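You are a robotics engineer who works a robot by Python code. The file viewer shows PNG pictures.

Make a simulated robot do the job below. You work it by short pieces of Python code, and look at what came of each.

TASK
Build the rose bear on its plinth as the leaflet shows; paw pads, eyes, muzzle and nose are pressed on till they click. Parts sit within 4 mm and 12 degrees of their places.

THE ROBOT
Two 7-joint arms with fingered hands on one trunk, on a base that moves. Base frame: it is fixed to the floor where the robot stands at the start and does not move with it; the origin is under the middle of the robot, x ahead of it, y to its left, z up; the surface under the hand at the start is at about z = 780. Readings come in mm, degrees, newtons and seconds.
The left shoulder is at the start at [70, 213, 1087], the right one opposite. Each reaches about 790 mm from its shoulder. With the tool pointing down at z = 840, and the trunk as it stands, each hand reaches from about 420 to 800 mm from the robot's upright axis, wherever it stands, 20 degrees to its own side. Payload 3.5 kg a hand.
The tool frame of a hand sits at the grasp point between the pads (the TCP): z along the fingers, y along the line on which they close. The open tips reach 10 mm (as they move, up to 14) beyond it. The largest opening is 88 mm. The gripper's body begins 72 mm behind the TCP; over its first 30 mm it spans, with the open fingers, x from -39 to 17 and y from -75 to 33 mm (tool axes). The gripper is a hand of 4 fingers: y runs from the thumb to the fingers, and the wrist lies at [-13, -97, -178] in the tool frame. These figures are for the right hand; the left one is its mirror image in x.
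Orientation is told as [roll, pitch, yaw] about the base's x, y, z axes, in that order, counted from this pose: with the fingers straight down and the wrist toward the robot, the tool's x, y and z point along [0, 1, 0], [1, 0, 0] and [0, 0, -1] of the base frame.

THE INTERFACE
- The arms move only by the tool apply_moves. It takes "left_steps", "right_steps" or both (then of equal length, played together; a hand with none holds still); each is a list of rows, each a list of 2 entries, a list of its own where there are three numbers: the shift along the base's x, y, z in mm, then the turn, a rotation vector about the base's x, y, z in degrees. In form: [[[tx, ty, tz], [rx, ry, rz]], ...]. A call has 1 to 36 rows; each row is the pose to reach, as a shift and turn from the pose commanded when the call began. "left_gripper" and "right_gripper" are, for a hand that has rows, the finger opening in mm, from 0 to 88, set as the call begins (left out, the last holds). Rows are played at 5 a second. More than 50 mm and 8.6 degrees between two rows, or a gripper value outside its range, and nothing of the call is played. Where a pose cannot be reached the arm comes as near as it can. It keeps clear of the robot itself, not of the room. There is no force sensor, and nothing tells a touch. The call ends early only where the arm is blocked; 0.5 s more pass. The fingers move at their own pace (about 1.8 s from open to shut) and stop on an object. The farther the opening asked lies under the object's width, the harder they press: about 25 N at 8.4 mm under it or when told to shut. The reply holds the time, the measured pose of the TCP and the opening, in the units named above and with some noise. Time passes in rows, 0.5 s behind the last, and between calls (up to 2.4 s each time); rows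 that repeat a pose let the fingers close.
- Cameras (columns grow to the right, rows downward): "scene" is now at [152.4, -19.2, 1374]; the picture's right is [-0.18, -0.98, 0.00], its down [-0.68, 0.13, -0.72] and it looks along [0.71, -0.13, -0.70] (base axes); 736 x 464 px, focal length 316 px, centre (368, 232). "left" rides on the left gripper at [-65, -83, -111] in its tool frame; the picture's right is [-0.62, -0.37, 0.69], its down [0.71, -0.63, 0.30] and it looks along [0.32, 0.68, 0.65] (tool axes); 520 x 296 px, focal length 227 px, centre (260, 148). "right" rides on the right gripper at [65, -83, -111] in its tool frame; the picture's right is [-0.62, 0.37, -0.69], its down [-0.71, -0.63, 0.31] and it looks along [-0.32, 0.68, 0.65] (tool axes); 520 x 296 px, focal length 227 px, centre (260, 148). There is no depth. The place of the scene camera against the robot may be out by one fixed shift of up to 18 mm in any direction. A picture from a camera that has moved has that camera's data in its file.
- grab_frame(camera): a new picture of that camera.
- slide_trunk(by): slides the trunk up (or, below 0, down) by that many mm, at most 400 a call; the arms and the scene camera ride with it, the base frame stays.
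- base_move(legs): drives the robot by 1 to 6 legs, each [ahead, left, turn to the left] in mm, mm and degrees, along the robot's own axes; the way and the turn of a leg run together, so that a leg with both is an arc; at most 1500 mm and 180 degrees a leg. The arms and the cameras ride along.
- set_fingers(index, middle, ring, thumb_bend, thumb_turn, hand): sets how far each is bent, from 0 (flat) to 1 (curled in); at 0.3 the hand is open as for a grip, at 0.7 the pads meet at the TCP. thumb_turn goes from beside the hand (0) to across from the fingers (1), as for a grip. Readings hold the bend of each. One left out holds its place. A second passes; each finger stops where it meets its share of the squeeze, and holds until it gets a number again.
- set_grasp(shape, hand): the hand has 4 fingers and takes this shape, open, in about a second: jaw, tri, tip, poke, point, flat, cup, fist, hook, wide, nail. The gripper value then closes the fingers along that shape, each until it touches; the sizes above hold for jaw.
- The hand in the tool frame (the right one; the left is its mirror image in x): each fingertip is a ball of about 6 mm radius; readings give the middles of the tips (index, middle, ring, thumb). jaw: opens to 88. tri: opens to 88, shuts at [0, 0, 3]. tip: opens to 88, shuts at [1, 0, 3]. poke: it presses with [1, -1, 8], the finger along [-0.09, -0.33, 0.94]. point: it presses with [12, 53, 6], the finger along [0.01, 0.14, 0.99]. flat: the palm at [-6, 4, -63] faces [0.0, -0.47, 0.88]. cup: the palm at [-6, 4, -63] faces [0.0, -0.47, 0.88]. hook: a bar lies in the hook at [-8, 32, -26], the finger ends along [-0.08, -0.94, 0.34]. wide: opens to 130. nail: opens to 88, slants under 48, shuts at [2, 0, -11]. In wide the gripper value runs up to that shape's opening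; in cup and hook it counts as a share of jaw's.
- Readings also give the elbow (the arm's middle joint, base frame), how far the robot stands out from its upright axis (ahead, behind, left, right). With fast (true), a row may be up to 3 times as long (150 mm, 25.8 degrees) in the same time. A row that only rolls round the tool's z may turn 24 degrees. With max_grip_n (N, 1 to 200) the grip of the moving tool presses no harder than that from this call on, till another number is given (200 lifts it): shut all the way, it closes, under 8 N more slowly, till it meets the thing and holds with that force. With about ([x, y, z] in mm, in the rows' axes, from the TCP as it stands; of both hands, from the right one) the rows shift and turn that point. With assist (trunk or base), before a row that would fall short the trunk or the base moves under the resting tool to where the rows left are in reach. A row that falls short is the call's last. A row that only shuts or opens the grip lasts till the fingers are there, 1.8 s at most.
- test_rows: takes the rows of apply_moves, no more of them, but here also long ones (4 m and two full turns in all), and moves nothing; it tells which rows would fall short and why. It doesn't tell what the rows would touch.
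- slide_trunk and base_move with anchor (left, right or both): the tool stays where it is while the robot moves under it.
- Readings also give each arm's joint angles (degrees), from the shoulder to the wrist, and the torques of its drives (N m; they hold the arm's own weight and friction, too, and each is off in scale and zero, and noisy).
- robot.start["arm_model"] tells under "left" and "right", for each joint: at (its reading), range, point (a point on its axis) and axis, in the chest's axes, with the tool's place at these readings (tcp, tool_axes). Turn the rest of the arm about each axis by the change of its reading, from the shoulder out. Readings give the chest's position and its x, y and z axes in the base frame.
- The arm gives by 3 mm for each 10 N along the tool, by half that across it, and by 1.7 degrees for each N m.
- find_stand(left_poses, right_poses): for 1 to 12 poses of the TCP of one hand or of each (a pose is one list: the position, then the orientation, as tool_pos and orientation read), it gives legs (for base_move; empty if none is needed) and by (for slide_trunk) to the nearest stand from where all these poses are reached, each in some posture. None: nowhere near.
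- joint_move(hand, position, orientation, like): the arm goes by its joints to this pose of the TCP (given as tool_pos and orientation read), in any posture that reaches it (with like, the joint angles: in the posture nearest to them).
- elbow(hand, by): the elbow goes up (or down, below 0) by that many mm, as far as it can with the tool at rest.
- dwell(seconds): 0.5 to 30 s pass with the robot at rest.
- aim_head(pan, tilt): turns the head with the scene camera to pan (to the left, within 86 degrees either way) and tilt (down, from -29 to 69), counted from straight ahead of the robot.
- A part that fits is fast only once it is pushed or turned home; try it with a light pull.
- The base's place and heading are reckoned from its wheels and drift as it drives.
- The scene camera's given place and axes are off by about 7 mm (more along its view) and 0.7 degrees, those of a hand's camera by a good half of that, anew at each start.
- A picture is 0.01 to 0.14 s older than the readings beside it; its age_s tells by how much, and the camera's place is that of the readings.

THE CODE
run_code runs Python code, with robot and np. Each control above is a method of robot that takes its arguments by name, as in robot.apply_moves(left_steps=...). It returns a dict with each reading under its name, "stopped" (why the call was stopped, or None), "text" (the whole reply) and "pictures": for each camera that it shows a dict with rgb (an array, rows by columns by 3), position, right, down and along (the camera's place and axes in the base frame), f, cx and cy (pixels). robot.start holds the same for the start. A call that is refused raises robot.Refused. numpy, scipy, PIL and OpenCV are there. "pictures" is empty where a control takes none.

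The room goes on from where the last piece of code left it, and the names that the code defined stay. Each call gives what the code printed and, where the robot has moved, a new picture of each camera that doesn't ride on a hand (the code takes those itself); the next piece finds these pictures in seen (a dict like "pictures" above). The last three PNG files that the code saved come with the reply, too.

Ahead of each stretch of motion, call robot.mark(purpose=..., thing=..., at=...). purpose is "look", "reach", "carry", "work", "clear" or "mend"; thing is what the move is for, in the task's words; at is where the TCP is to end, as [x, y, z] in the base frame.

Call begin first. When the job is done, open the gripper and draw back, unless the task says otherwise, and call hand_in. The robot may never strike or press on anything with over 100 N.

Request:
begin()

```text
The code runs in /workdir/runs/start0.
time_s: 0.0
left_tool_pos: [460.0, 87.9, 1034.4]
left_orientation: [0.0, 0.1, -0.1]
left_opening: 87.8
left_shape: jaw
left_bend: [0.3, 0.3, 0.3, 0.3, 0.97]
left_fingertips: [[-5.4, 49.1, 2.1], [8.8, 50.5, 2.9], [22.9, 50.2, 0.2], [-0.3, -49.8, 0.6]]
left_joint angles: [168.8, 4.5, 32.4, 121.5, 27.3, -14.6, 12.6]
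left_joint torques: [7.46, 2.5, 0.59, -4.95, 0.2, 0.43, 0.09]
left_elbow: [148.0, 221.5, 1374.9]
right_tool_pos: [483.2, -285.4, 1052.9]
right_orientation: [-0.1, 0.1, 0.0]
right_opening: 87.2
right_shape: jaw
right_bend: [0.3, 0.3, 0.3, 0.3, 0.97]
right_fingertips: [[5.7, 50.1, 1.6], [-9.4, 49.5, 2.9], [-23.3, 49.8, 0.3], [-0.2, -51.1, 0.8]]
right_joint angles: [169.8, -4.4, -24.6, 116.7, -21.9, -18.3, -7.1]
right_joint torques: [6.91, -1.93, -0.85, -4.65, -0.09, 0.58, 0.0]
right_elbow: [151.3, -203.9, 1373.4]
trunk travel left (down, up): [-650.0, 190.0]
robot x, y, heading: [-4.3, 2.1, 0.0]
stands out: [548.0, 265.0, 290.0, 338.0]
chest position: [2.8, -1.0, 1086.5]
chest axes: [[1.0, 0.0, -0.0023], [0.0, 1.0, 0.0004], [0.0023, -0.0004, 1.0]]
head pan, tilt: [-10.6, 43.9]
at 0 s; pictures: scene
```

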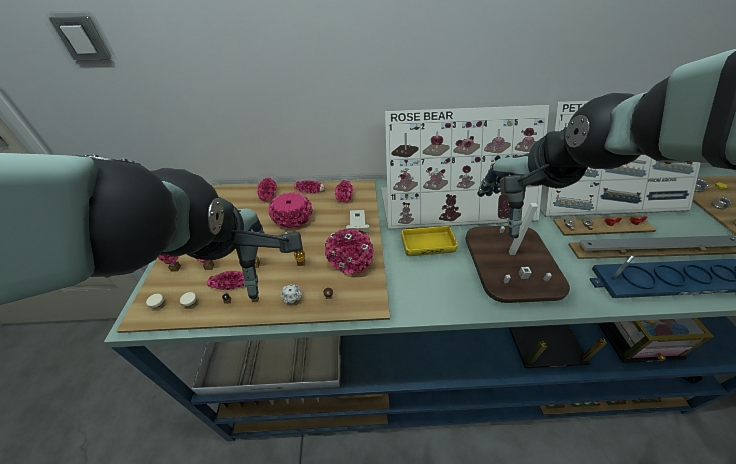

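```python
from PIL import Image
import cv2, json
print(robot.start.keys())
print(robot.start['arm_model'])
def save(p,name,scale=2,box=None):
    im=Image.fromarray(np.asarray(p['rgb']).astype(np.uint8))
    if box: im=im.crop(box)
    im=im.resize((int(im.width*scale),int(im.height*scale)),Image.LANCZOS)
    im.save(name)
P={}
for c in ['scene','left','right']:
    r=robot.grab_frame(camera=c)
    P[c]=r['pictures'][c]
    print(c,{k:v for k,v in P[c].items() if k!='rgb'})
    save(P[c],c+'.png',2)
```

```text
dict_keys(['stopped', 'text', 'time_s', 'left_tool_pos', 'left_orientation', 'left_opening', 'left_shape', 'left_bend', 'left_fingertips', 'left_joint angles', 'left_joint torques', 'left_elbow', 'right_tool_pos', 'right_orientation', 'right_opening', 'right_shape', 'right_bend', 'right_fingertips', 'right_joint angles', 'right_joint torques', 'right_elbow', 'trunk travel left (down, up)', 'robot x, y, heading', 'stands out', 'chest position', 'chest axes', 'head pan, tilt', 'pictures', 'arm_model'])
{'left': {'at': [168.82, 4.54, 32.41, 121.48, 27.33, -14.6, 12.62], 'range': [[-66.0, 170.0], [-23.0, 147.0], [-147.0, 147.0], [2.0, 144.0], [-84.0, 84.0], [-115.0, 115.0], [-172.0, 172.0]], 'point': [[67.5, 145.9, 0.3], [67.5, 213.4, 0.2], [84.4, 220.4, 86.8], [148.1, 221.4, 285.5], [301.4, 105.1, 171.9], [357.9, 101.1, 127.0], [391.2, 101.1, 83.1]], 'axis': [[0.0, -1.0, 0.0004], [-0.9815, 0.0001, 0.1916], [-0.191, -0.0796, -0.9784], [0.5133, 0.8415, -0.1687], [0.5998, -0.2111, 0.7718], [-0.1741, -0.9759, -0.1316], [-0.6046, 0.0004, 0.7965]], 'slides': [False, False, False, False, False, False, False], 'tcp': [455.4, 88.4, -50.5], 'tool_axes': [[0.0001, 1.0, -0.0004], [1.0, -0.0001, 0.0035], [0.0035, -0.0004, -1.0]]}, 'right': {'at': [169.81, -4.44, -24.6, 116.73, -21.85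, -18.28, -7.11], 'range': [[-66.0, 170.0], [-23.0, 147.0], [-147.0, 147.0], [2.0, 144.0], [-84.0, 84.0], [-115.0, 115.0], [-172.0, 172.0]], 'point': [[67.5, -144.9, 0.4], [67.5, -212.4, 0.4], [82.9, -205.5, 87.3], [144.9, -201.5, 286.4], [322.1, -294.8, 187.1], [381.6, -297.6, 146.1], [414.8, -297.6, 102.3]], 'axis': [[0.0, -1.0, 0.0004], [0.9846, -0.0001, -0.1747], [0.1741, 0.0778, 0.9816], [0.3976, 0.9065, -0.1424], [-0.5608, 0.1172, -0.8196], [-0.0987, -0.9923, -0.0744], [0.6046, -0.0004, -0.7965]], 'slides': [False, False, False, False, False, False, False], 'tcp': [479.1, -285.1, -31.4], 'tool_axes': [[0.0001, 1.0, -0.0004], [1.0, -0.0001, 0.0035], [0.0035, -0.0004, -1.0]]}}
scene {'position': array([ 152.4,  -19.2, 1374. ]), 'right': array([-0.1844, -0.9828,  0.    ]), 'down': array([-0.6837,  0.1283, -0.7184]), 'along': array([ 0.7061, -0.1325, -0.6956]), 'f': 316.2, 'cx': 368.0, 'cy': 232.0, 'age_s': 0.034}
left {'position': array([ 377. ,   22.4, 1146.1]), 'right': array([-0.369 , -0.6194, -0.693 ]), 'down': array([-0.6306,  0.7146, -0.3029]), 'along': array([ 0.6828,  0.3253, -0.6543]), 'f': 227.2, 'cx': 260.0, 'cy': 148.0, 'age_s': 0.013}
right {'position': array([ 400.8, -220.6, 1165.1]), 'right': array([ 0.3706, -0.6209,  0.6907]), 'down': array([-0.6301, -0.7145, -0.3041]), 'along': array([ 0.6823, -0.3225, -0.6561]), 'f': 227.2, 'cx': 260.0, 'cy': 148.0, 'age_s': 0.021}
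at 0 s; pictures: scene.png, left.png, right.png
```

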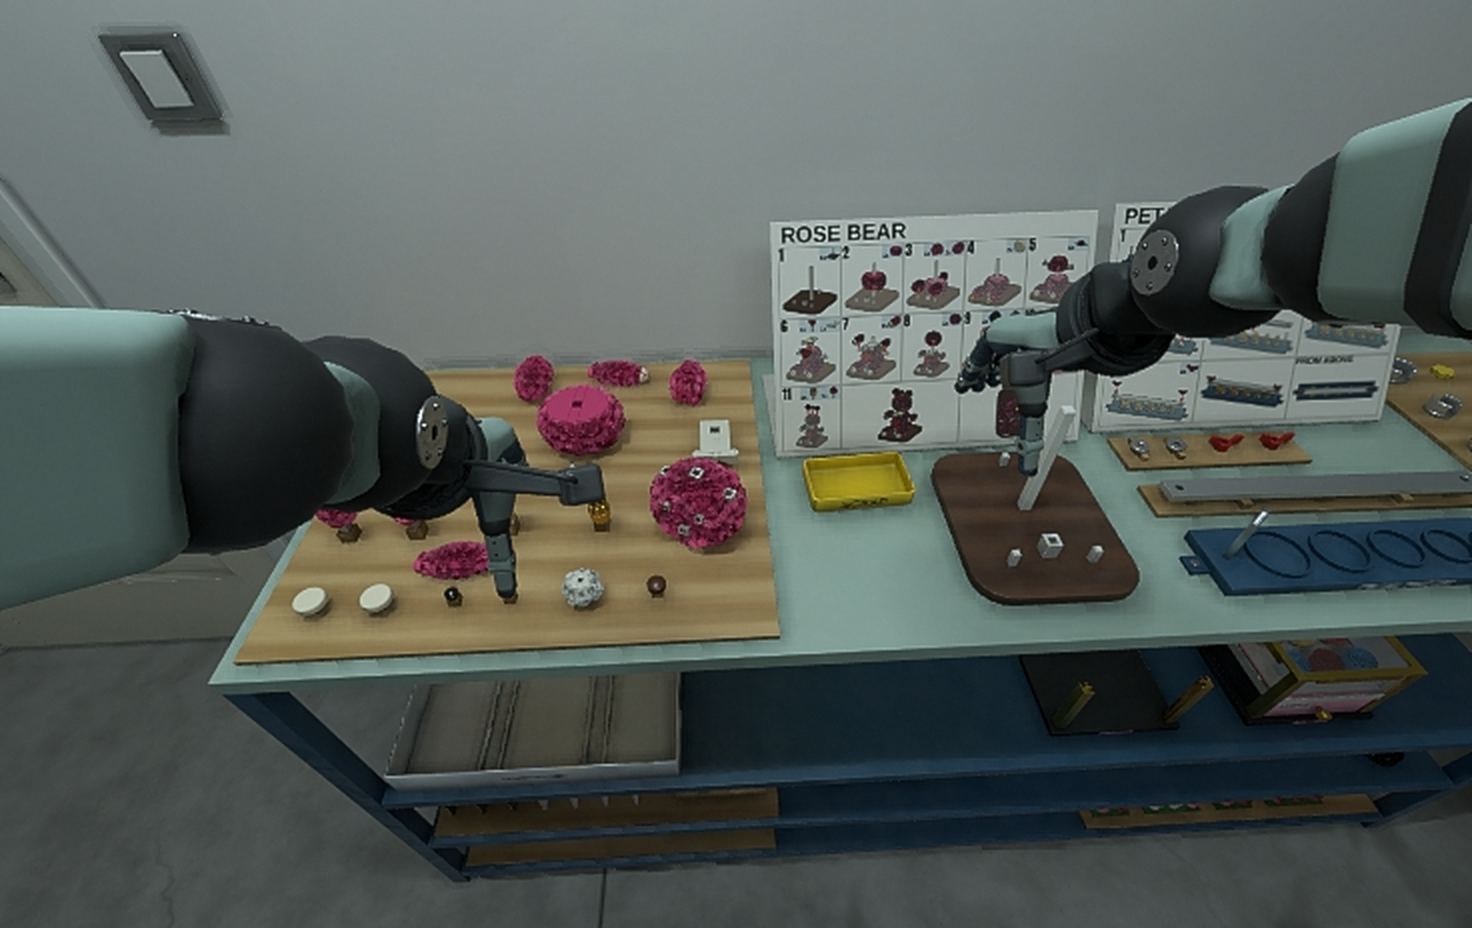

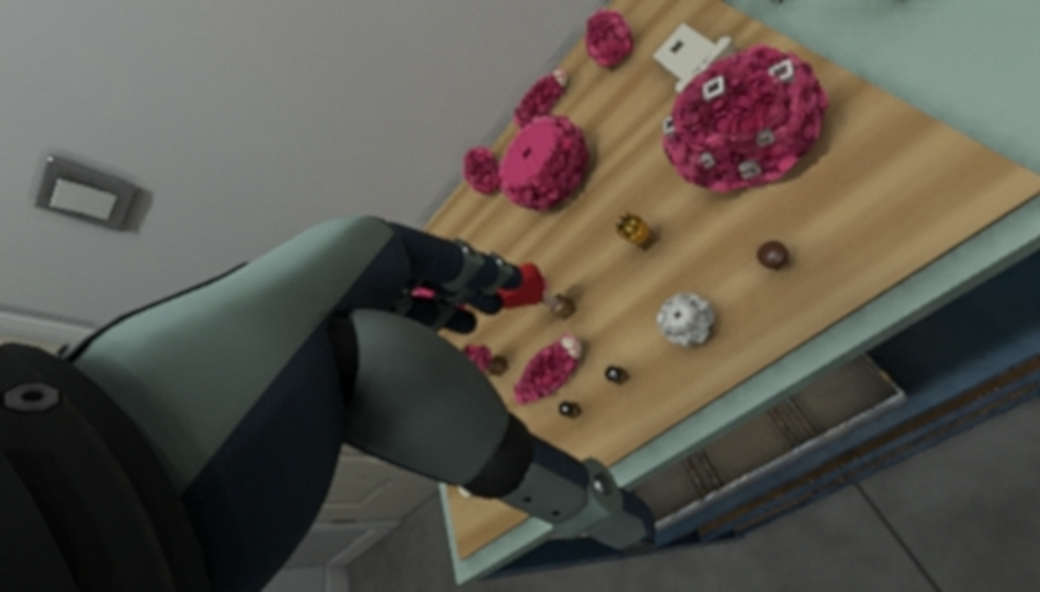

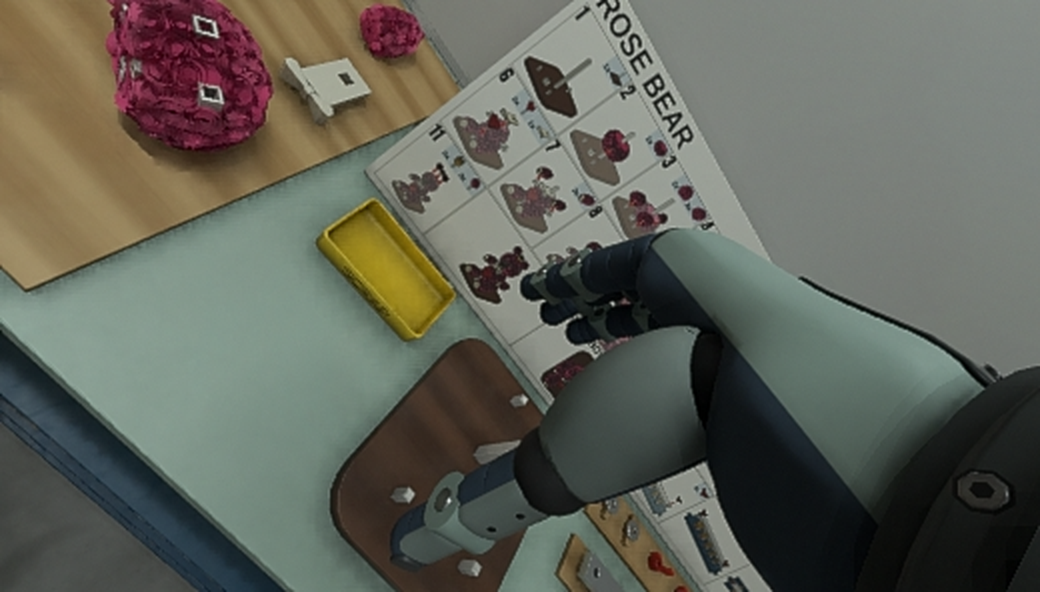

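```python
def avg(c,n=6):
    ps=[robot.grab_frame(camera=c)['pictures'][c] for i in range(n)]
    p=dict(ps[-1]); p['rgb']=np.mean([np.asarray(q['rgb']).astype(float) for q in ps],0).round().astype(np.uint8)
    return p
S0=avg('scene'); L0=avg('left'); R0=avg('right')
save(S0,'a.png',8,(380,100,560,235))
save(S0,'b.png',5,(110,165,400,340))
save(S0,'c.png',7,(440,190,600,310))
```

```text
at 0 s; pictures: a.png, b.png, c.png
```

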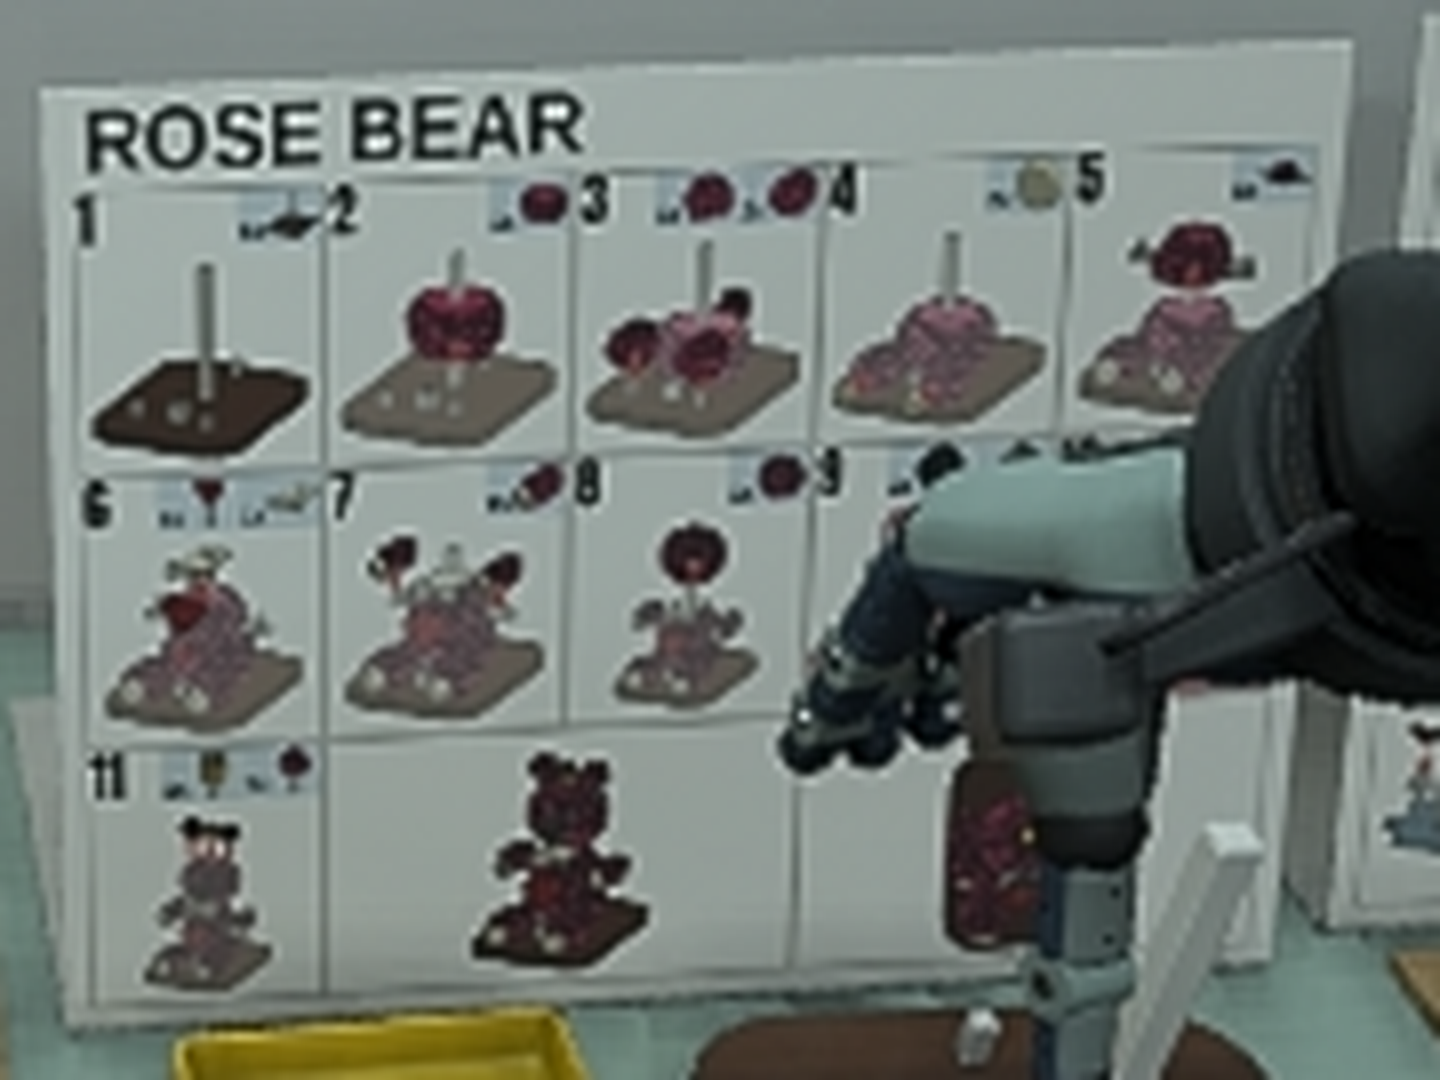

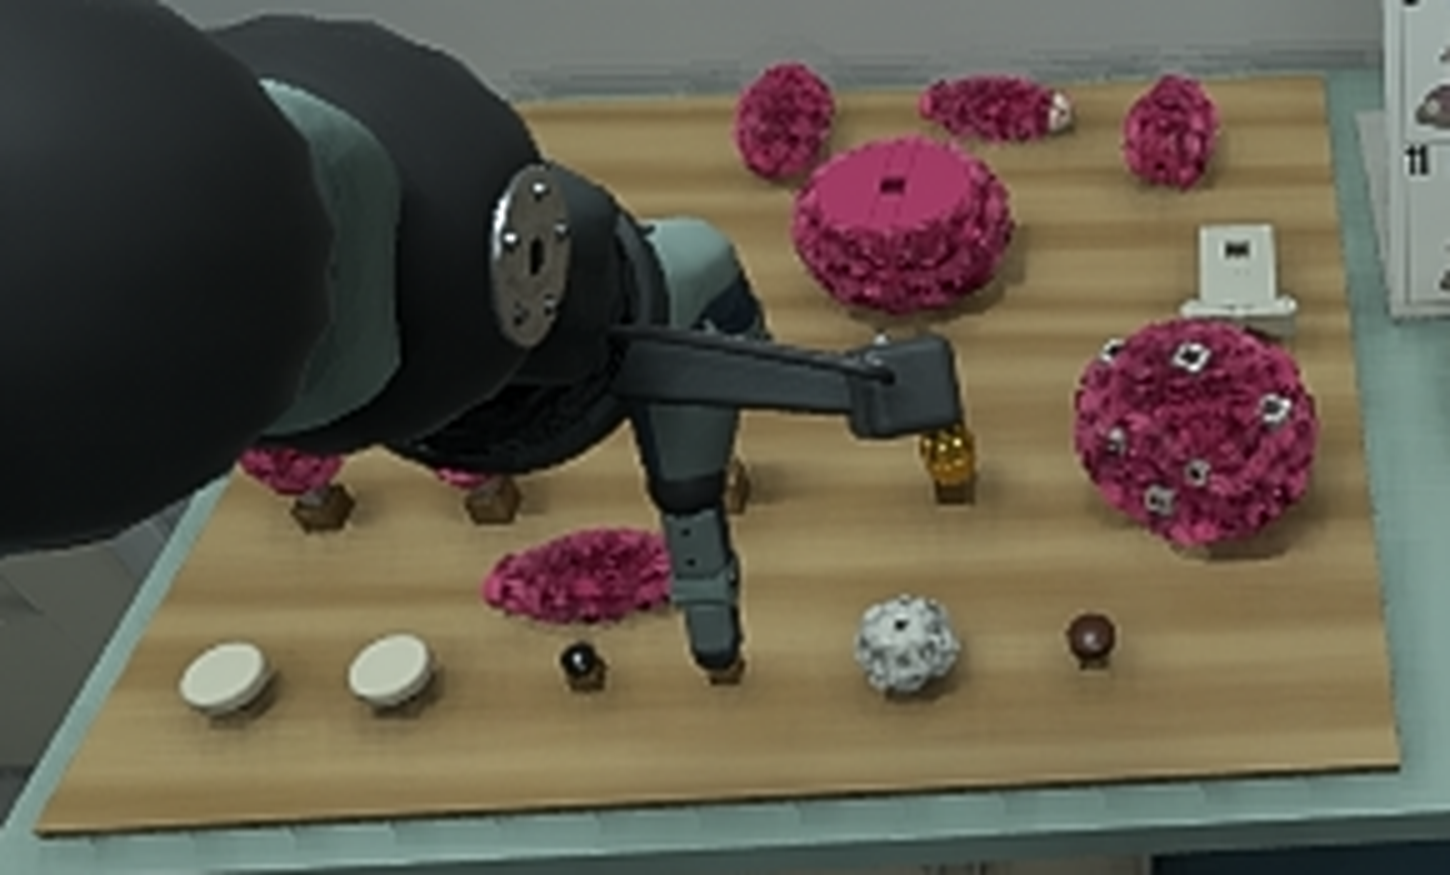

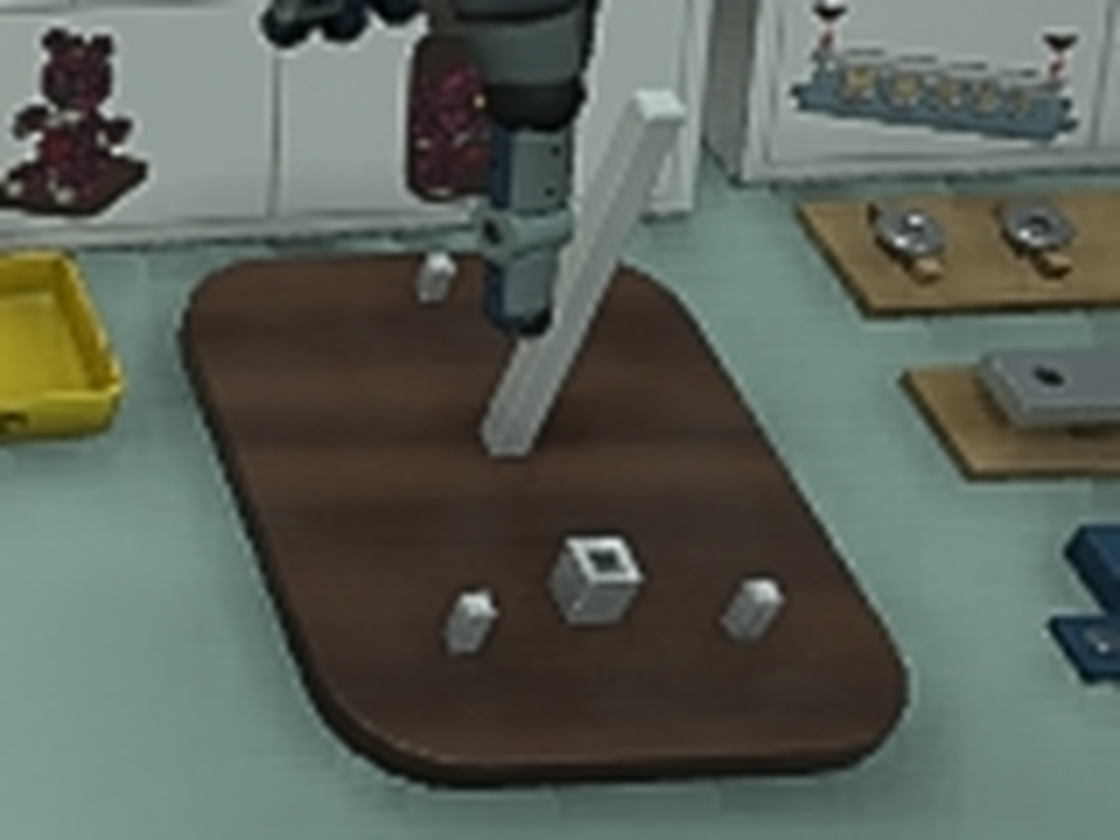

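```python
from scipy.spatial.transform import Rotation as Rot
np.set_printoptions(precision=1,suppress=True,linewidth=160)
def ray(p,u,v):
    d=np.array(p['along'])+np.array(p['right'])*(u-p['cx'])/p['f']+np.array(p['down'])*(v-p['cy'])/p['f']
    return np.array(p['position'],float),d/np.linalg.norm(d)
def onz(p,u,v,z):
    o,d=ray(p,u,v); return o+d*(z-o[2])/d[2]
def proj(p,X):
    X=np.asarray(X,float)-np.array(p['position'])
    z=X@np.array(p['along'])
    return np.stack([p['cx']+p['f']*(X@np.array(p['right']))/z,p['cy']+p['f']*(X@np.array(p['down']))/z],-1)
def tri(obs):
    A=np.zeros((3,3));b=np.zeros(3)
    for p,u,v in obs:
        o,d=ray(p,u,v);M=np.eye(3)-np.outer(d,d);A+=M;b+=M@o
    X=np.linalg.solve(A,b)
    return X,[np.round(proj(p,X)-[u,v],1).tolist() for p,u,v in obs]
for n,(u,v) in dict(lbl=(388,228),lbr=(539,220),tfl=(105,342),tfr=(736,308),bfl=(117,331),bfr=(389,318),bbr=(375,180),post=(512.5,254),pegL=(506.5,283),pegR=(546.5,281),sock=(524,278),tail=(502,232.5),tray=(430,250),wall=(380,176)).items():
    print(n,onz(S0,u,v,780))
print('leaf TL',tri([(S0,385,111),(R0,292,-5)]))
print('head top hole',tri([(S0,110+1190/5,165+355/5),(L0,713/2,88/2),(R0,205/2,27/2)]))
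print('head top hole2',tri([(S0,110+1273/5,165+408/5),(L0,783/2,70/2),(R0,210/2,95/2)]))
print('bow hole',tri([(S0,110+1237/5,165+248/5),(L0,678/2,46/2),(R0,346/2,78/2)]))
print('board fr corner',tri([(S0,389,318.5),(R0,25/2,290/2)]))
print('nose',tri([(S0,110+1091/5,165+637/5),(L0,772/2,255/2)]))
print('pegL',tri([(S0,440+475/7,190+600/7),(R0,399/2,494/2)]))
print('tail',tri([(S0,440+440/7,190+262/7),(R0,516/2,402/2)]))
```

```text
lbl [ 760.7 -189.   780. ]
lbr [ 714.4 -613.7  780. ]
tfl [542.9 439.1 780. ]
tfr [ 376.2 -871.2  780. ]
bfl [564.4 424.6 780. ]
bfr [ 491.  -127.8  780. ]
bbr [ 990.2 -199.6  780. ]
post [ 609.9 -475.5  780. ]
pegL [ 529.4 -416.2  780. ]
pegR [ 517.6 -510.5  780. ]
sock [ 535.2 -463.7  780. ]
tail [ 686.8 -487.1  780. ]
tray [ 661.3 -275.6  780. ]
wall [1009.6 -220.4  780. ]
leaf TL (array([ 899.1, -196.7, 1029.1]), [[-2.3, 6.8], [8.9, -3.1]])
head top hole (array([638.1, -64.5, 886.5]), [[-0.7, 1.6], [1.1, -1.2], [2.1, -1.6]])
head top hole2 (array([613.3, -96.9, 872.9]), [[-0.6, 1.5], [1.3, -1.2], [2.0, -1.6]])
bow hole (array([ 779.2, -106. ,  821.3]), [[-0.8, 1.3], [0.7, -1.0], [1.4, -0.7]])
board fr corner (array([ 476.9, -124.9,  799.9]), [[0.7, 0.6], [0.4, -1.6]])
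nose (array([555.3,  -6.8, 811.6]), [[-0.8, 0.7], [0.3, -1.4]])
pegL (array([ 496.2, -370.9,  860.1]), [[-1.9, -0.2], [1.1, 2.4]])
tail (array([ 582.4, -389.2,  913.1]), [[-1.3, -0.3], [0.6, 1.7]])
at 0 s; pictures: none, as the robot has not moved
```

```python
from scipy.optimize import least_squares, minimize
AM=robot.start['arm_model']
R0T=np.array([[0,1,0],[1,0,0],[0,0,-1]],float).T  # columns = tool axes in base
def rpy2R(o): return Rot.from_euler('xyz',o,degrees=True).as_matrix()@R0T
def R2rpy(R): return Rot.from_matrix(R@R0T.T).as_euler('xyz',degrees=True)
def rv(v): return Rot.from_rotvec(np.asarray(v,float),degrees=True).as_matrix()
def Rz(a): return rv([0,0,a])
def Ry(a): return rv([0,a,0])
def Rx(a): return rv([a,0,0])
def unit(v): v=np.asarray(v,float); return v/np.linalg.norm(v)
KM={}
for h in ['left','right']:
    m=AM[h]; U,_,Vt=np.linalg.svd(np.array(m['tool_axes']).T)
    KM[h]=dict(at=np.array(m['at']),lo=np.array(m['range'])[:,0],hi=np.array(m['range'])[:,1],pt=np.array(m['point']),ax=np.array([unit(a) for a in m['axis']]),tcp=np.array(m['tcp']),R=U@Vt)
def rod(a,t):
    K=np.array([[0,-a[2],a[1]],[a[2],0,-a[0]],[-a[1],a[0],0]]);return np.eye(3)+np.sin(t)*K+(1-np.cos(t))*K@K
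def fk(h,q,full=False):
    m=KM[h];R=np.eye(3);t=np.zeros(3);pts=[];axs=[]
    for i in range(7):
        pts.append(R@m['pt'][i]+t);axs.append(R@m['ax'][i])
        Ri=rod(m['ax'][i],np.radians(q[i]-m['at'][i]));ti=m['pt'][i]-Ri@m['pt'][i]
        t=R@ti+t;R=R@Ri
    p=R@m['tcp']+t;Rt=R@m['R']
    return (p,Rt,np.array(pts),np.array(axs)) if full else (p,Rt)
def ik(h,p,R,q0,iters=60,margin=3):
    m=KM[h];q=np.array(q0,float)
    for it in range(iters):
        pp,RR,pts,axs=fk(h,q,True)
        e=np.r_[(p-pp)/300,Rot.from_matrix(R@RR.T).as_rotvec()]
        if np.linalg.norm(e)<3e-4: break
        J=np.vstack([np.cross(axs,pp-pts).T/300,axs.T])
        free=np.ones(7,bool)
        for k in range(3):
            Jf=J*free
            dq=Jf.T@np.linalg.solve(Jf@Jf.T+1e-3*np.eye(6),e)
            bad=((q<=m['lo']+margin+1e-6)&(dq<0))|((q>=m['hi']-margin-1e-6)&(dq>0))
            if not bad.any(): break
            free&=~bad
        n=np.abs(dq).max()
        if n>0.4: dq*=0.4/n
        q=np.clip(q+np.degrees(dq),m['lo']+margin,m['hi']-margin)
    pp,RR=fk(h,q)
    return q,np.linalg.norm(p-pp),np.degrees(np.linalg.norm(Rot.from_matrix(R@RR.T).as_rotvec()))
st=robot.start
for h in ['left','right']:
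    p,R,pts,axs=fk(h,st[h+'_joint angles'],True)
    C=np.array(st['chest axes']).T
    print(h,C@p+st['chest position'],st[h+'_tool_pos'],R2rpy(C@R))
    p,R,pts,axs=fk(h,np.zeros(7),True); print(pts,'\n',axs.round(2).tolist(),p,R.round(2).tolist())
for z in [950,980,1000,1020,1040]:
    a=onz(S0,385,111,z);b=onz(S0,549,105,z);print(z,a,b,np.linalg.norm(a-b))
```

```text
left [ 457.9   87.4 1034.6] [460.0, 87.9, 1034.4] [ 0. -0. -0.]
[[  67.5  145.9    0.3]
 [  67.5  213.4    0.3]
 [  67.7  213.3  -88.2]
 [  39.2  213.3 -294.9]
 [  68.6  213.2 -516.4]
 [  68.8  213.2 -588.7]
 [  69.   213.2 -643.8]] 
 [[0.0, -1.0, 0.0], [1.0, 0.0, 0.0], [-0.0, 0.0, 1.0], [-0.0, 1.0, -0.0], [1.0, 0.0, 0.0], [0.0, -1.0, 0.0], [-0.0, 0.0, 1.0]] [  39.7  200.5 -789.1] [[-0.0, 0.8, -0.6], [1.0, -0.0, -0.0], [-0.0, -0.6, -0.8]]
right [ 481.9 -285.9 1053.9] [483.2, -285.4, 1052.9] [ 0.1 -0.1  0. ]
[[  67.5 -144.9    0.4]
 [  67.5 -212.4    0.5]
 [  67.7 -212.4  -88.1]
 [  39.3 -212.6 -294.7]
 [  68.7 -212.6 -516.3]
 [  68.9 -212.6 -588.6]
 [  69.  -212.6 -643.5]] 
 [[0.0, -1.0, 0.0], [-1.0, -0.0, -0.0], [0.0, -0.0, -1.0], [0.0, 1.0, -0.0], [-1.0, -0.0, -0.0], [-0.0, -1.0, 0.0], [0.0, -0.0, -1.0]] [  39.7 -200.1 -789. ] [[0.0, 0.8, -0.6], [1.0, -0.0, -0.0], [-0.0, -0.6, -0.8]]
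950 [1117.8 -255.5  950. ] [1064.  -796.9  950. ] 544.0660628980711
980 [1049.4 -238.8  980. ] [ 999.5 -741.9  980. ] 505.57082259867923
1000 [1003.9 -227.6 1000. ] [ 956.5 -705.2 1000. ] 479.9073290657514
1020 [ 958.4 -216.5 1020. ] [ 913.5 -668.5 1020. ] 454.2438355328234
1040 [ 912.8 -205.3 1040. ] [ 870.5 -631.8 1040. ] 428.58034199989567
at 0 s; pictures: none, as the robot has not moved
```

```python
import time
TH=-7.3
def totab(X): return Rz(-TH)@np.asarray(X,float)
for n,(u,v,z) in dict(ovalA=(785,122,810),longB=(995,108,800),ovalC=(1170,133,810),belly=(893,186,850),bow=(1237,248,810),head=(1195,430,835),crown=(948,450,815),heart=(735,490,795),ear1=(322,508,795),ear2=(490,500,795),longD=(585,577,805),pad1=(225,678,805),pad2=(392,668,805),eye1=(580,660,805),muz=(907,643,805),nose=(1091,637,805)).items():
    print(n,totab(onz(S0,110+u/5,165+v/5,z)))
for n,(u,v,z) in dict(post=(507,445,795),pegL=(463,645,795),pegR=(745,630,795),sock=(588,605,795),tail=(430,295,795),top1=(658,103,950),top2=(658,103,975),top3=(658,103,1000)).items():
    print(n,totab(onz(S0,440+u/7,190+v/7,z)))
save(L0,'a.png',4,(180,0,440,230)); save(R0,'b.png',4,(40,0,380,200))
```

```text
ovalA [934.7 256.2 810. ]
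longB [955.6 134.8 800. ]
ovalC [910.5  27.3 810. ]
belly [818.9 171.5 850. ]
bow [804.7  -8.7 810. ]
head [649.   15.4 835. ]
crown [661.3 132.8 815. ]
heart [659.6 236.7 795. ]
ear1 [659.7 429.5 795. ]
ear2 [660.1 351.7 795. ]
longD [603.4 289.7 805. ]
pad1 [558.3 427.7 805. ]
pad2 [559.3 359.  805. ]
eye1 [558.8 280.3 805. ]
muz [559.5 142.  805. ]
nose [558.   62.9 805. ]
post [ 653.9 -384.5  795. ]
pegL [ 569.7 -336.9  795. ]
pegR [ 570.3 -430.6  795. ]
sock [ 583.2 -383.9  795. ]
tail [ 729.7 -384.8  795. ]
top1 [ 653.3 -380.6  950. ]
top2 [ 623.8 -358.2  975. ]
top3 [ 594.3 -335.7 1000. ]
at 0 s; pictures: a.png, b.png
```

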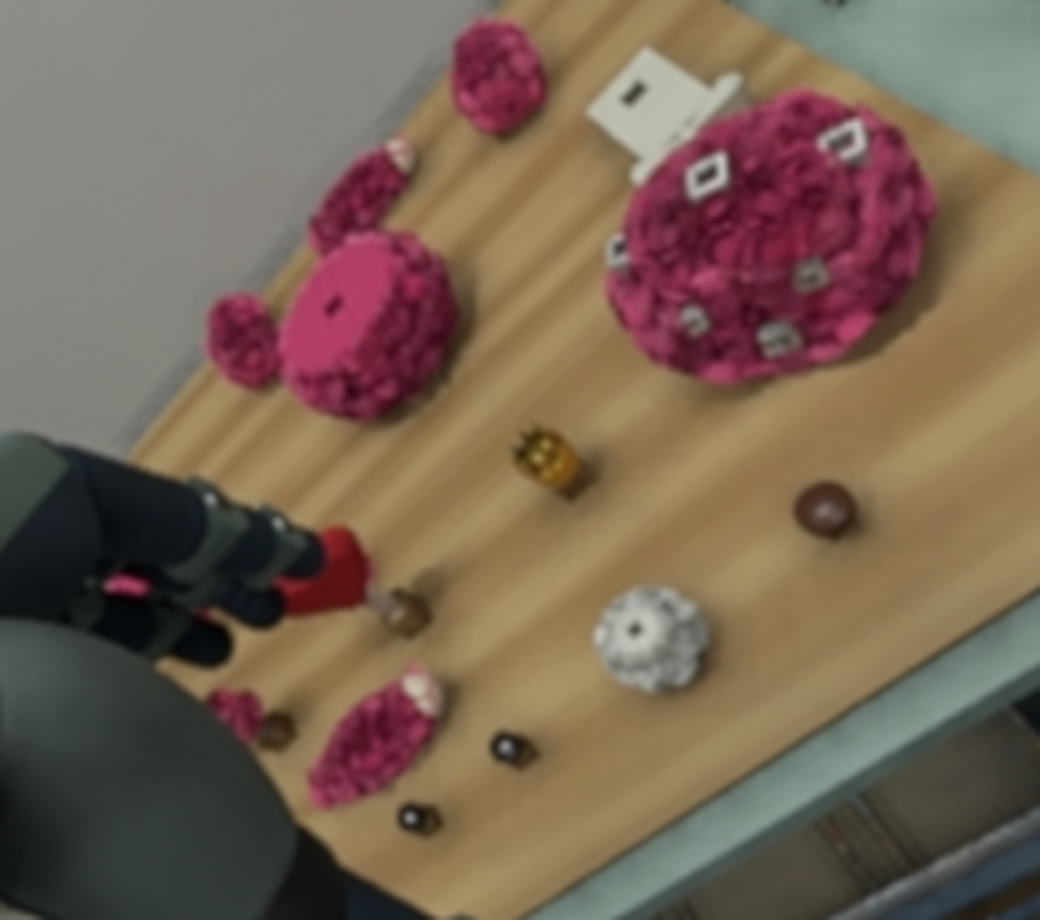

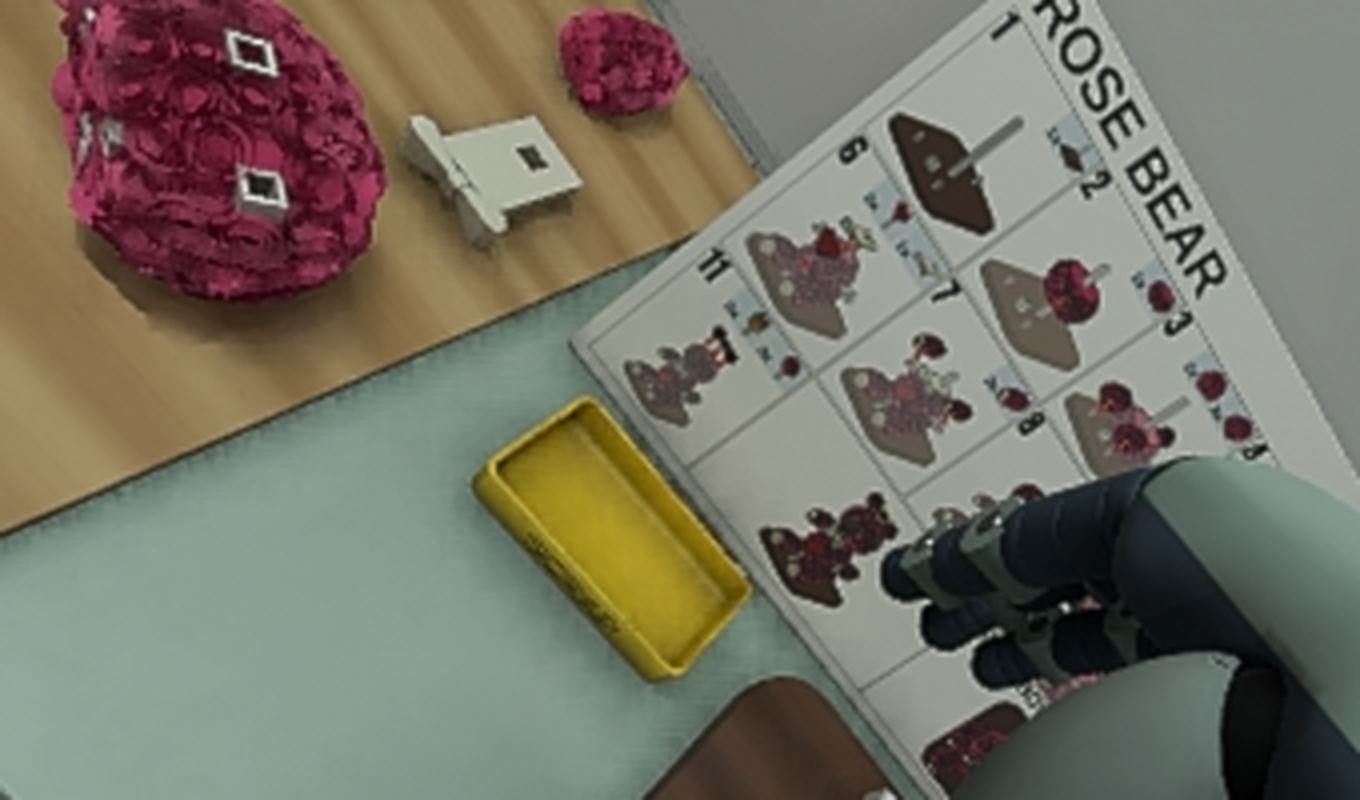

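```python
robot.mark(purpose="look",thing="room between base and bench",at=[460,88,1034])
r=robot.aim_head(pan=0,tilt=69)
S1=avg('scene',4); print({k:v for k,v in S1.items() if k!='rgb'})
save(S1,'a.png',2)
```

```text
{'position': array([ 118.5,   -0.7, 1337.5]), 'right': array([-0., -1., -0.]), 'down': array([-0.9,  0. , -0.4]), 'along': array([ 0.4, -0. , -0.9]), 'f': 316.2, 'cx': 368.0, 'cy': 232.0, 'age_s': 0.025}
at 1 s; pictures: scene, a.png
```

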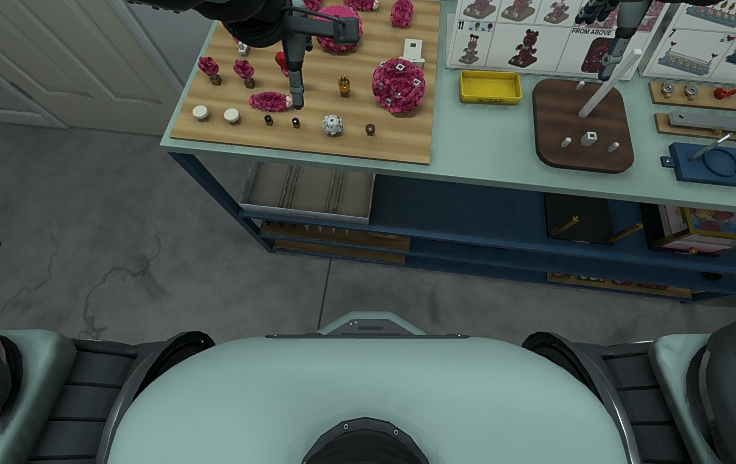

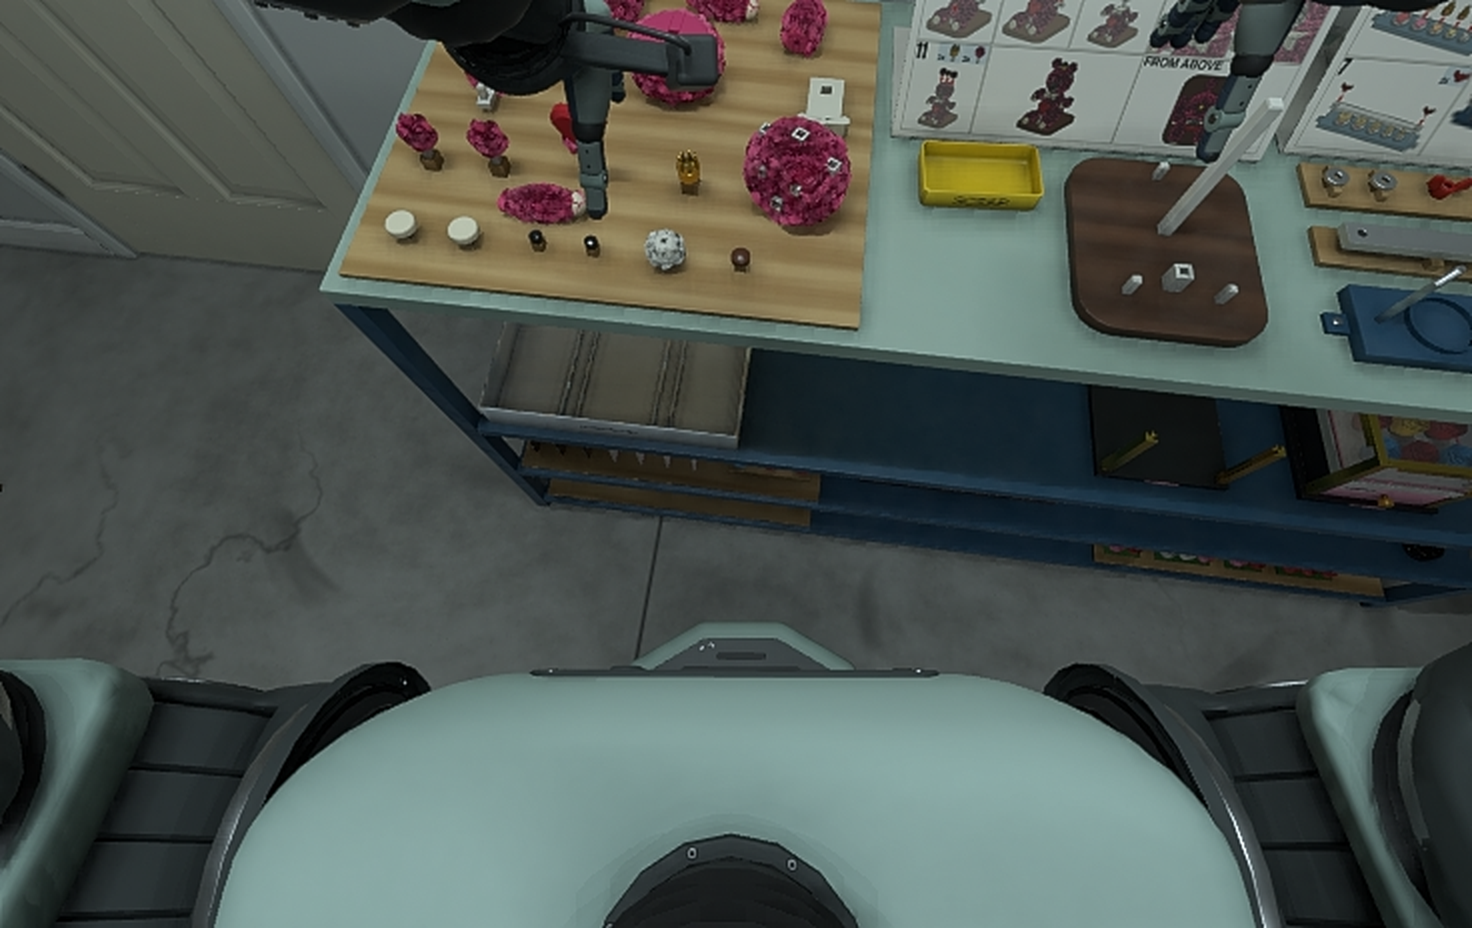

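```python
np.set_printoptions(precision=2,suppress=True,linewidth=170)
T2B=Rz(TH)
CAMT={'right':dict(p=np.array([65,-83,-111.]))}
def orth(M):
    U,_,Vt=np.linalg.svd(M);return U@Vt
for h,Pc in [('right',R0),('left',L0)]:
    Rt=rpy2R(st[h+'_orientation']);M=orth(np.array([Pc['right'],Pc['down'],Pc['along']]).T)
    CAMT[h]=dict(p=Rt.T@(Pc['position']-np.array(st[h+'_tool_pos'])),R=Rt.T@M);print(h,CAMT[h])
CAMT['right']['p']=np.array([65,-83,-111.]);CAMT['left']['p']=np.array([-65,-83,-111.])
def camof(h,p,R):
    M=R@CAMT[h]['R'];return dict(position=p+R@CAMT[h]['p'],right=M[:,0],down=M[:,1],along=M[:,2],f=227.2,cx=260.,cy=148.)
HS=np.array([[5,49,2,8],[-9,50,3,8],[-23,50,0,8],[0,-50,1,8],[5,53,-25,10],[-23,53,-25,10],[5,45,-55,14],[-26,45,-55,14],[-10,0,-85,33],[-10,-40,-100,38],[0,-50,-30,12],[0,-45,-65,16],[-13,-64,-134,45],[-13,-97,-178,50],[68,-90,-118,25]],float)
# leaflet frame (base)
LB=np.array([760.7,-189,780.]);LR=np.array([714.4,-613.7,780]);LT=np.array([912.8,-205.3,1040])
ex=unit(LR-LB);ey=LT-LB;ey=ey-ex*(ey@ex);LH=np.linalg.norm(ey);ey=unit(ey);LW=np.linalg.norm(LR-LB);ln=np.cross(ex,ey);print(ex,ey,ln,LW,LH)
mask=np.zeros((296,520),np.uint8)
cv2.fillPoly(mask,[np.array([(255,138),(285,122),(335,110),(370,120),(520,175),(520,296),(200,296),(192,265),(215,240),(255,212),(280,178),(262,160)])],1)
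def clear(p,R):
    C=p+HS[:,:3]@R.T;r=HS[:,3]
    a=np.clip((C-LB)@ex,-5,LW+450);b=np.clip((C-LB)@ey,0,LH)
    d1=np.linalg.norm(C-(LB+np.outer(a,ex)+np.outer(b,ey)),axis=1)-r
    pp=T2B@np.array([654,-384,0.]);Q=np.c_[np.full(len(C),pp[0]),np.full(len(C),pp[1]),np.clip(C[:,2],780,955)]
    d2=np.linalg.norm(C-Q,axis=1)-r-10
    return d1.min(),d2.min(),(C[:,2]-r).min()-815
def rect(p,sc=3,box=(0,LW,0,LH)):
    a=np.arange(box[0],box[1],1/sc);b=np.arange(box[3],box[2],-1/sc)
    A,B=np.meshgrid(a,b);X=LB+A[...,None]*ex+B[...,None]*ey
    return proj(p,X).astype(np.float32)
def res(cam):
    uv=rect(cam,0.1);ok=(uv[...,0]>2)&(uv[...,0]<518)&(uv[...,1]>2)&(uv[...,1]<294)
    iu=np.clip(uv[...,0],0,519).astype(int);iv=np.clip(uv[...,1],0,295).astype(int);ok&=mask[iv,iu]==0
    gx=np.gradient(uv,axis=1)/10;gy=np.gradient(uv,axis=0)/10
    J=np.stack([gx,gy],-1);s=np.linalg.svd(J,compute_uv=False)
    return ok*np.sqrt(s[...,1]*np.minimum(s[...,0],1.5*s[...,1]))
def poses(x):
    R=rpy2R(x[:3]);return [(x[3+3*i:6+3*i]*1.0,R) for i in range(3)]
def cost(x):
    c=0;best=0
    for p,R in poses(x):
        d=clear(p,R);c+=sum(max(0,35-k) for k in d)*0.05
        best=np.maximum(best,res(camof('right',p,R)))
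    return c-np.mean(np.sqrt(np.minimum(best[4:-1,1:-1],1.6)))+1e-5*np.sum(x[:3]**2)
rng=np.random.default_rng(0)
x=np.array([0,-25,0,770,-330,1010,750,-450,1010,735,-570,1010.]);c=cost(x)
for it in range(4000):
    y=x+rng.normal(size=12)*np.r_[[3]*3,[10]*9]*(rng.random(12)<0.4);cy=cost(y)
    if cy<c:x,c=y,cy
print(x,c)
best=0
for p,R in poses(x):
    print(p,clear(p,R));best=np.maximum(best,res(camof('right',p,R)))
    q,e1,e2=ik('right',p-np.array(st['chest position']),R,st['right_joint angles']);print(q,e1,e2)
print(best[3::3,1::4].round(1))
```

```text
right {'p': array([  64.6 ,  -82.6 , -112.17]), 'R': array([[-0.62, -0.71, -0.32],
       [ 0.37, -0.63,  0.68],
       [-0.69,  0.31,  0.66]])}
left {'p': array([ -65.64,  -83.08, -111.56]), 'R': array([[-0.62,  0.71,  0.33],
       [-0.37, -0.63,  0.68],
       [ 0.69,  0.3 ,  0.65]])}
[-0.11 -0.99  0.  ] [ 0.5  -0.05  0.86] [-0.86  0.09  0.51] 427.21631523152297 301.66209838285096
[   2.79  -19.53  -15.83  761.05 -304.44  958.11  744.91 -444.44  958.53  738.02 -587.45  965.47] -1.0951354679874583
[ 761.05 -304.44  958.11] (np.float64(38.2303192493012), np.float64(152.87025148314726), np.float64(117.45175343651613))
[118.3    0.75 -15.04  57.21  -2.79  -5.67  17.01] 0.0030731668575206656 0.00031363189046496205
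[ 744.91 -444.44  958.53] (np.float64(39.19209635359655), np.float64(63.166619533404045), np.float64(117.87153649583217))
[114.21  18.57 -16.95  45.04 -13.41 -10.46   6.67] 0.03947120923982238 0.0033966869508381186
[ 738.02 -587.45  965.47] (np.float64(35.260599020446975), np.float64(69.90417693048788), np.float64(124.81638102299348))
[105.91  40.18  20.63  27.92   1.79 -25.27 -33.81] 43.715246789174024 0.49577455849184965
[[0.  1.2 1.  0.9 0.8 1.1 1.  0.9 1.2 1.1 0.9]
 [1.3 1.2 1.  0.9 1.3 1.1 1.  1.4 1.2 1.1 0.9]
 [1.4 1.2 1.  1.5 1.3 1.1 1.  1.4 1.2 1.1 1. ]
 [1.4 1.2 1.1 1.5 1.3 1.1 1.7 1.4 1.2 1.1 1. ]
 [1.4 1.2 1.8 1.5 1.3 1.1 1.7 1.5 1.3 1.1 1. ]
 [1.4 1.2 1.1 1.5 1.3 1.2 1.7 1.5 1.3 1.1 1. ]
 [1.5 1.3 1.1 1.6 1.3 1.2 1.  1.5 1.3 1.1 1. ]
 [1.5 1.3 1.1 1.6 1.4 1.2 1.1 1.5 1.3 1.2 1. ]
 [1.5 1.3 1.1 1.  1.4 1.2 1.1 0.9 1.3 1.2 1. ]
 [0.  1.3 1.2 1.  1.4 1.2 1.1 0.  1.3 1.2 0. ]]
at 1 s; pictures: none, as the robot has not moved
```

```python
from scipy.spatial.transform import Slerp
from scipy.ndimage import gaussian_filter1d
rs=[robot.grab_frame(camera='right') for i in range(8)]
print(rs[0].keys())
for h in ['left','right']:
    if h+'_tool_pos' in rs[0]:
        A=np.array([r[h+'_tool_pos']+r[h+'_orientation'] for r in rs]);print(A.mean(0),A.std(0))
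print(np.array([r['pictures']['right']['position'] for r in rs]))
CMD={h:(np.array(st[h+'_tool_pos'],float),np.array(R0T)) for h in ['left','right']}
def ang(Ra,Rb): return np.degrees(np.linalg.norm(Rot.from_matrix(Rb@Ra.T).as_rotvec()))
def path(start,wps,step=40,astep=7,blend=0,ease=True,n=None):
    """poses through waypoints; corners rounded over `blend` rows"""
    W=[start]+list(wps);L=[max(np.linalg.norm(b[0]-a[0])/step,ang(a[1],b[1])/astep,1e-3) for a,b in zip(W[:-1],W[1:])]
    S=np.r_[0,np.cumsum(L)];tot=S[-1];N=600;s=np.linspace(0,tot,N)
    Pp=np.array([np.interp(s,S,[w[0][k] for w in W]) for k in range(3)]).T
    Q=Slerp(S,Rot.from_matrix([w[1] for w in W]))(np.clip(s,0,tot)).as_quat()
    for i in range(1,N):
        if Q[i]@Q[i-1]<0:Q[i]*=-1
    if blend>0 and len(W)>2:
        sg=blend/tot*N
        def sm(A):
            E=np.vstack([2*A[0]-A[:0:-1],A,2*A[-1]-A[-2::-1]]);return gaussian_filter1d(E,sg,axis=0)[N-1:2*N-1]
        Pp=sm(Pp);Q=sm(Q)
    m=n or int(np.ceil(tot+(1.5 if ease and tot>1.5 else 0)))
    w=np.ones(m)
    if ease and m>=3: w[0]=0.55;w[-1]=0.35;w[-2]=0.8
    f=np.cumsum(w)/w.sum()*(N-1)
    out=[(np.array([np.interp(k,np.arange(N),Pp[:,j]) for j in range(3)]),Rot.from_quat([np.interp(k,np.arange(N),Q[:,j]) for j in range(4)]).as_matrix()) for k in f]
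    out[-1]=(np.array(W[-1][0],float),W[-1][1]);return out
def rows(h,ps):
    p0,Rc=CMD[h];return [[(p-p0).round(3).tolist(),Rot.from_matrix(R@Rc.T).as_rotvec(degrees=True).round(3).tolist()] for p,R in ps]
LAST={}
def show(r,hs=('left','right')):
    LAST.update(r)
    if r.get('stopped'): print('STOPPED',r['stopped'],r['text'][:600])
    for h in hs:
        p=np.array(r[h+'_tool_pos']);R=rpy2R(r[h+'_orientation'])
        print(h,'pos',p,'rpy',r[h+'_orientation'],'err',p-CMD[h][0],Rot.from_matrix(R@CMD[h][1].T).as_rotvec(degrees=True),'open',r[h+'_opening'],'\n  q',r[h+'_joint angles'],'elb',r[h+'_elbow'],'tq',r[h+'_joint torques'])
    print('  t',r['time_s'],'chest',r['chest position'],'base',r['robot x, y, heading'])
def play(left=None,right=None,quiet=False,**kw):
    D={h:list(ps) for h,ps in (('left',left),('right',right)) if ps}
    n=max(len(v) for v in D.values())
    for h in D: D[h]+= [D[h][-1]]*(n-len(D[h]))
    r=robot.apply_moves(**{h+'_steps':rows(h,D[h]) for h in D},**kw)
    for h in D: CMD[h]=D[h][-1]
    LAST.update(r)
    if not quiet or r.get('stopped'): show(r,list(D))
    return r
def test(h,ps):
    r=robot.test_rows(**{h+'_steps':rows(h,ps)});return r['text']
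Rl=rpy2R([2.8,-19.5,-15.8])
ps=path(CMD['right'],[(np.array([761,-304,960.]),Rl)]);print(len(ps));print(test('right',ps+[(np.array([745,-444,960.]),Rl),(np.array([715,-545,965.]),Rz(-10)@Rl)]))
print(min(min(clear(*k)) for k in ps),clear(np.array([715,-545,965.]),Rz(-10)@Rl))
```

```text
dict_keys(['stopped', 'text', 'taken', 'pictures'])
[[ 401.1 -220.9 1165.4]
 [ 401.1 -220.9 1165.4]
 [ 401.1 -220.9 1165.4]
 [ 401.1 -220.9 1165.4]
 [ 401.1 -220.9 1165.4]
 [ 401.1 -220.9 1165.4]
 [ 401.1 -220.9 1165.4]
 [ 401.1 -220.9 1165.4]]
9
every row is in reach
right fingertips at the last pose, as now bent (base frame): [[759.0, -561.0, 980.0], [754.0, -574.0, 979.0], [747.0, -586.0, 981.0], [672.0, -525.0, 948.0]]
39.25090700790105 (np.float64(59.71689726307912), np.float64(65.9658331687913), np.float64(124.36814093169596))
at 1 s; pictures: scene
```

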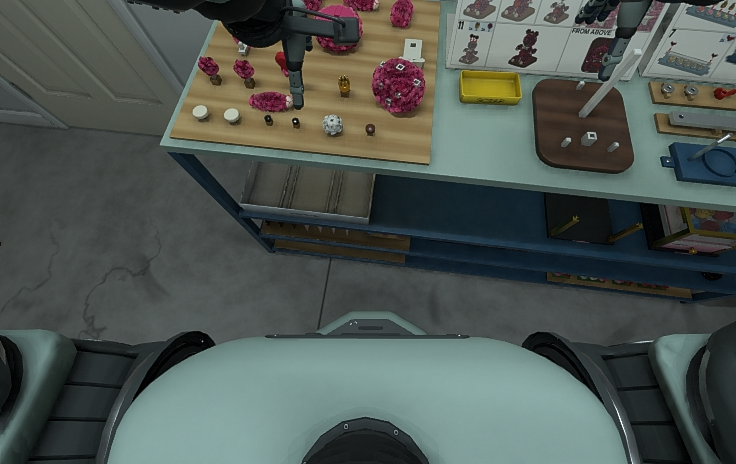

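```python
robot.mark(purpose="look",thing="leaflet",at=[761,-304,960])
r=play(right=ps)
LF=[avg('right',6)]
def rectim(p,sc=3.3,box=None):
    uv=rect(p,sc,box or (0,LW,0,LH));return cv2.remap(p['rgb'],uv[...,0],uv[...,1],cv2.INTER_LANCZOS4)
save(LF[0],'a.png',2.5);Image.fromarray(rectim(LF[0],5,(-10,240,-10,300))).save('b.png')
```

```text
right pos [ 761.8 -304.4  959.4] rpy [3.2, -19.4, -15.8] err [ 0.8 -0.4 -0.6] [ 0.39 -0.01  0.13] open 87.5 
  q [119.4, 1.3, -14.0, 57.9, -2.4, -5.7, 16.0] elb [342.9, -226.8, 1205.4] tq [15.66, -1.76, -1.14, -4.85, 0.35, 0.83, 0.0]
  t 3.5 chest [3.2, -0.3, 1086.7] base [-4.3, 2.1, 0.0]
at 4 s; pictures: scene, a.png, b.png
```

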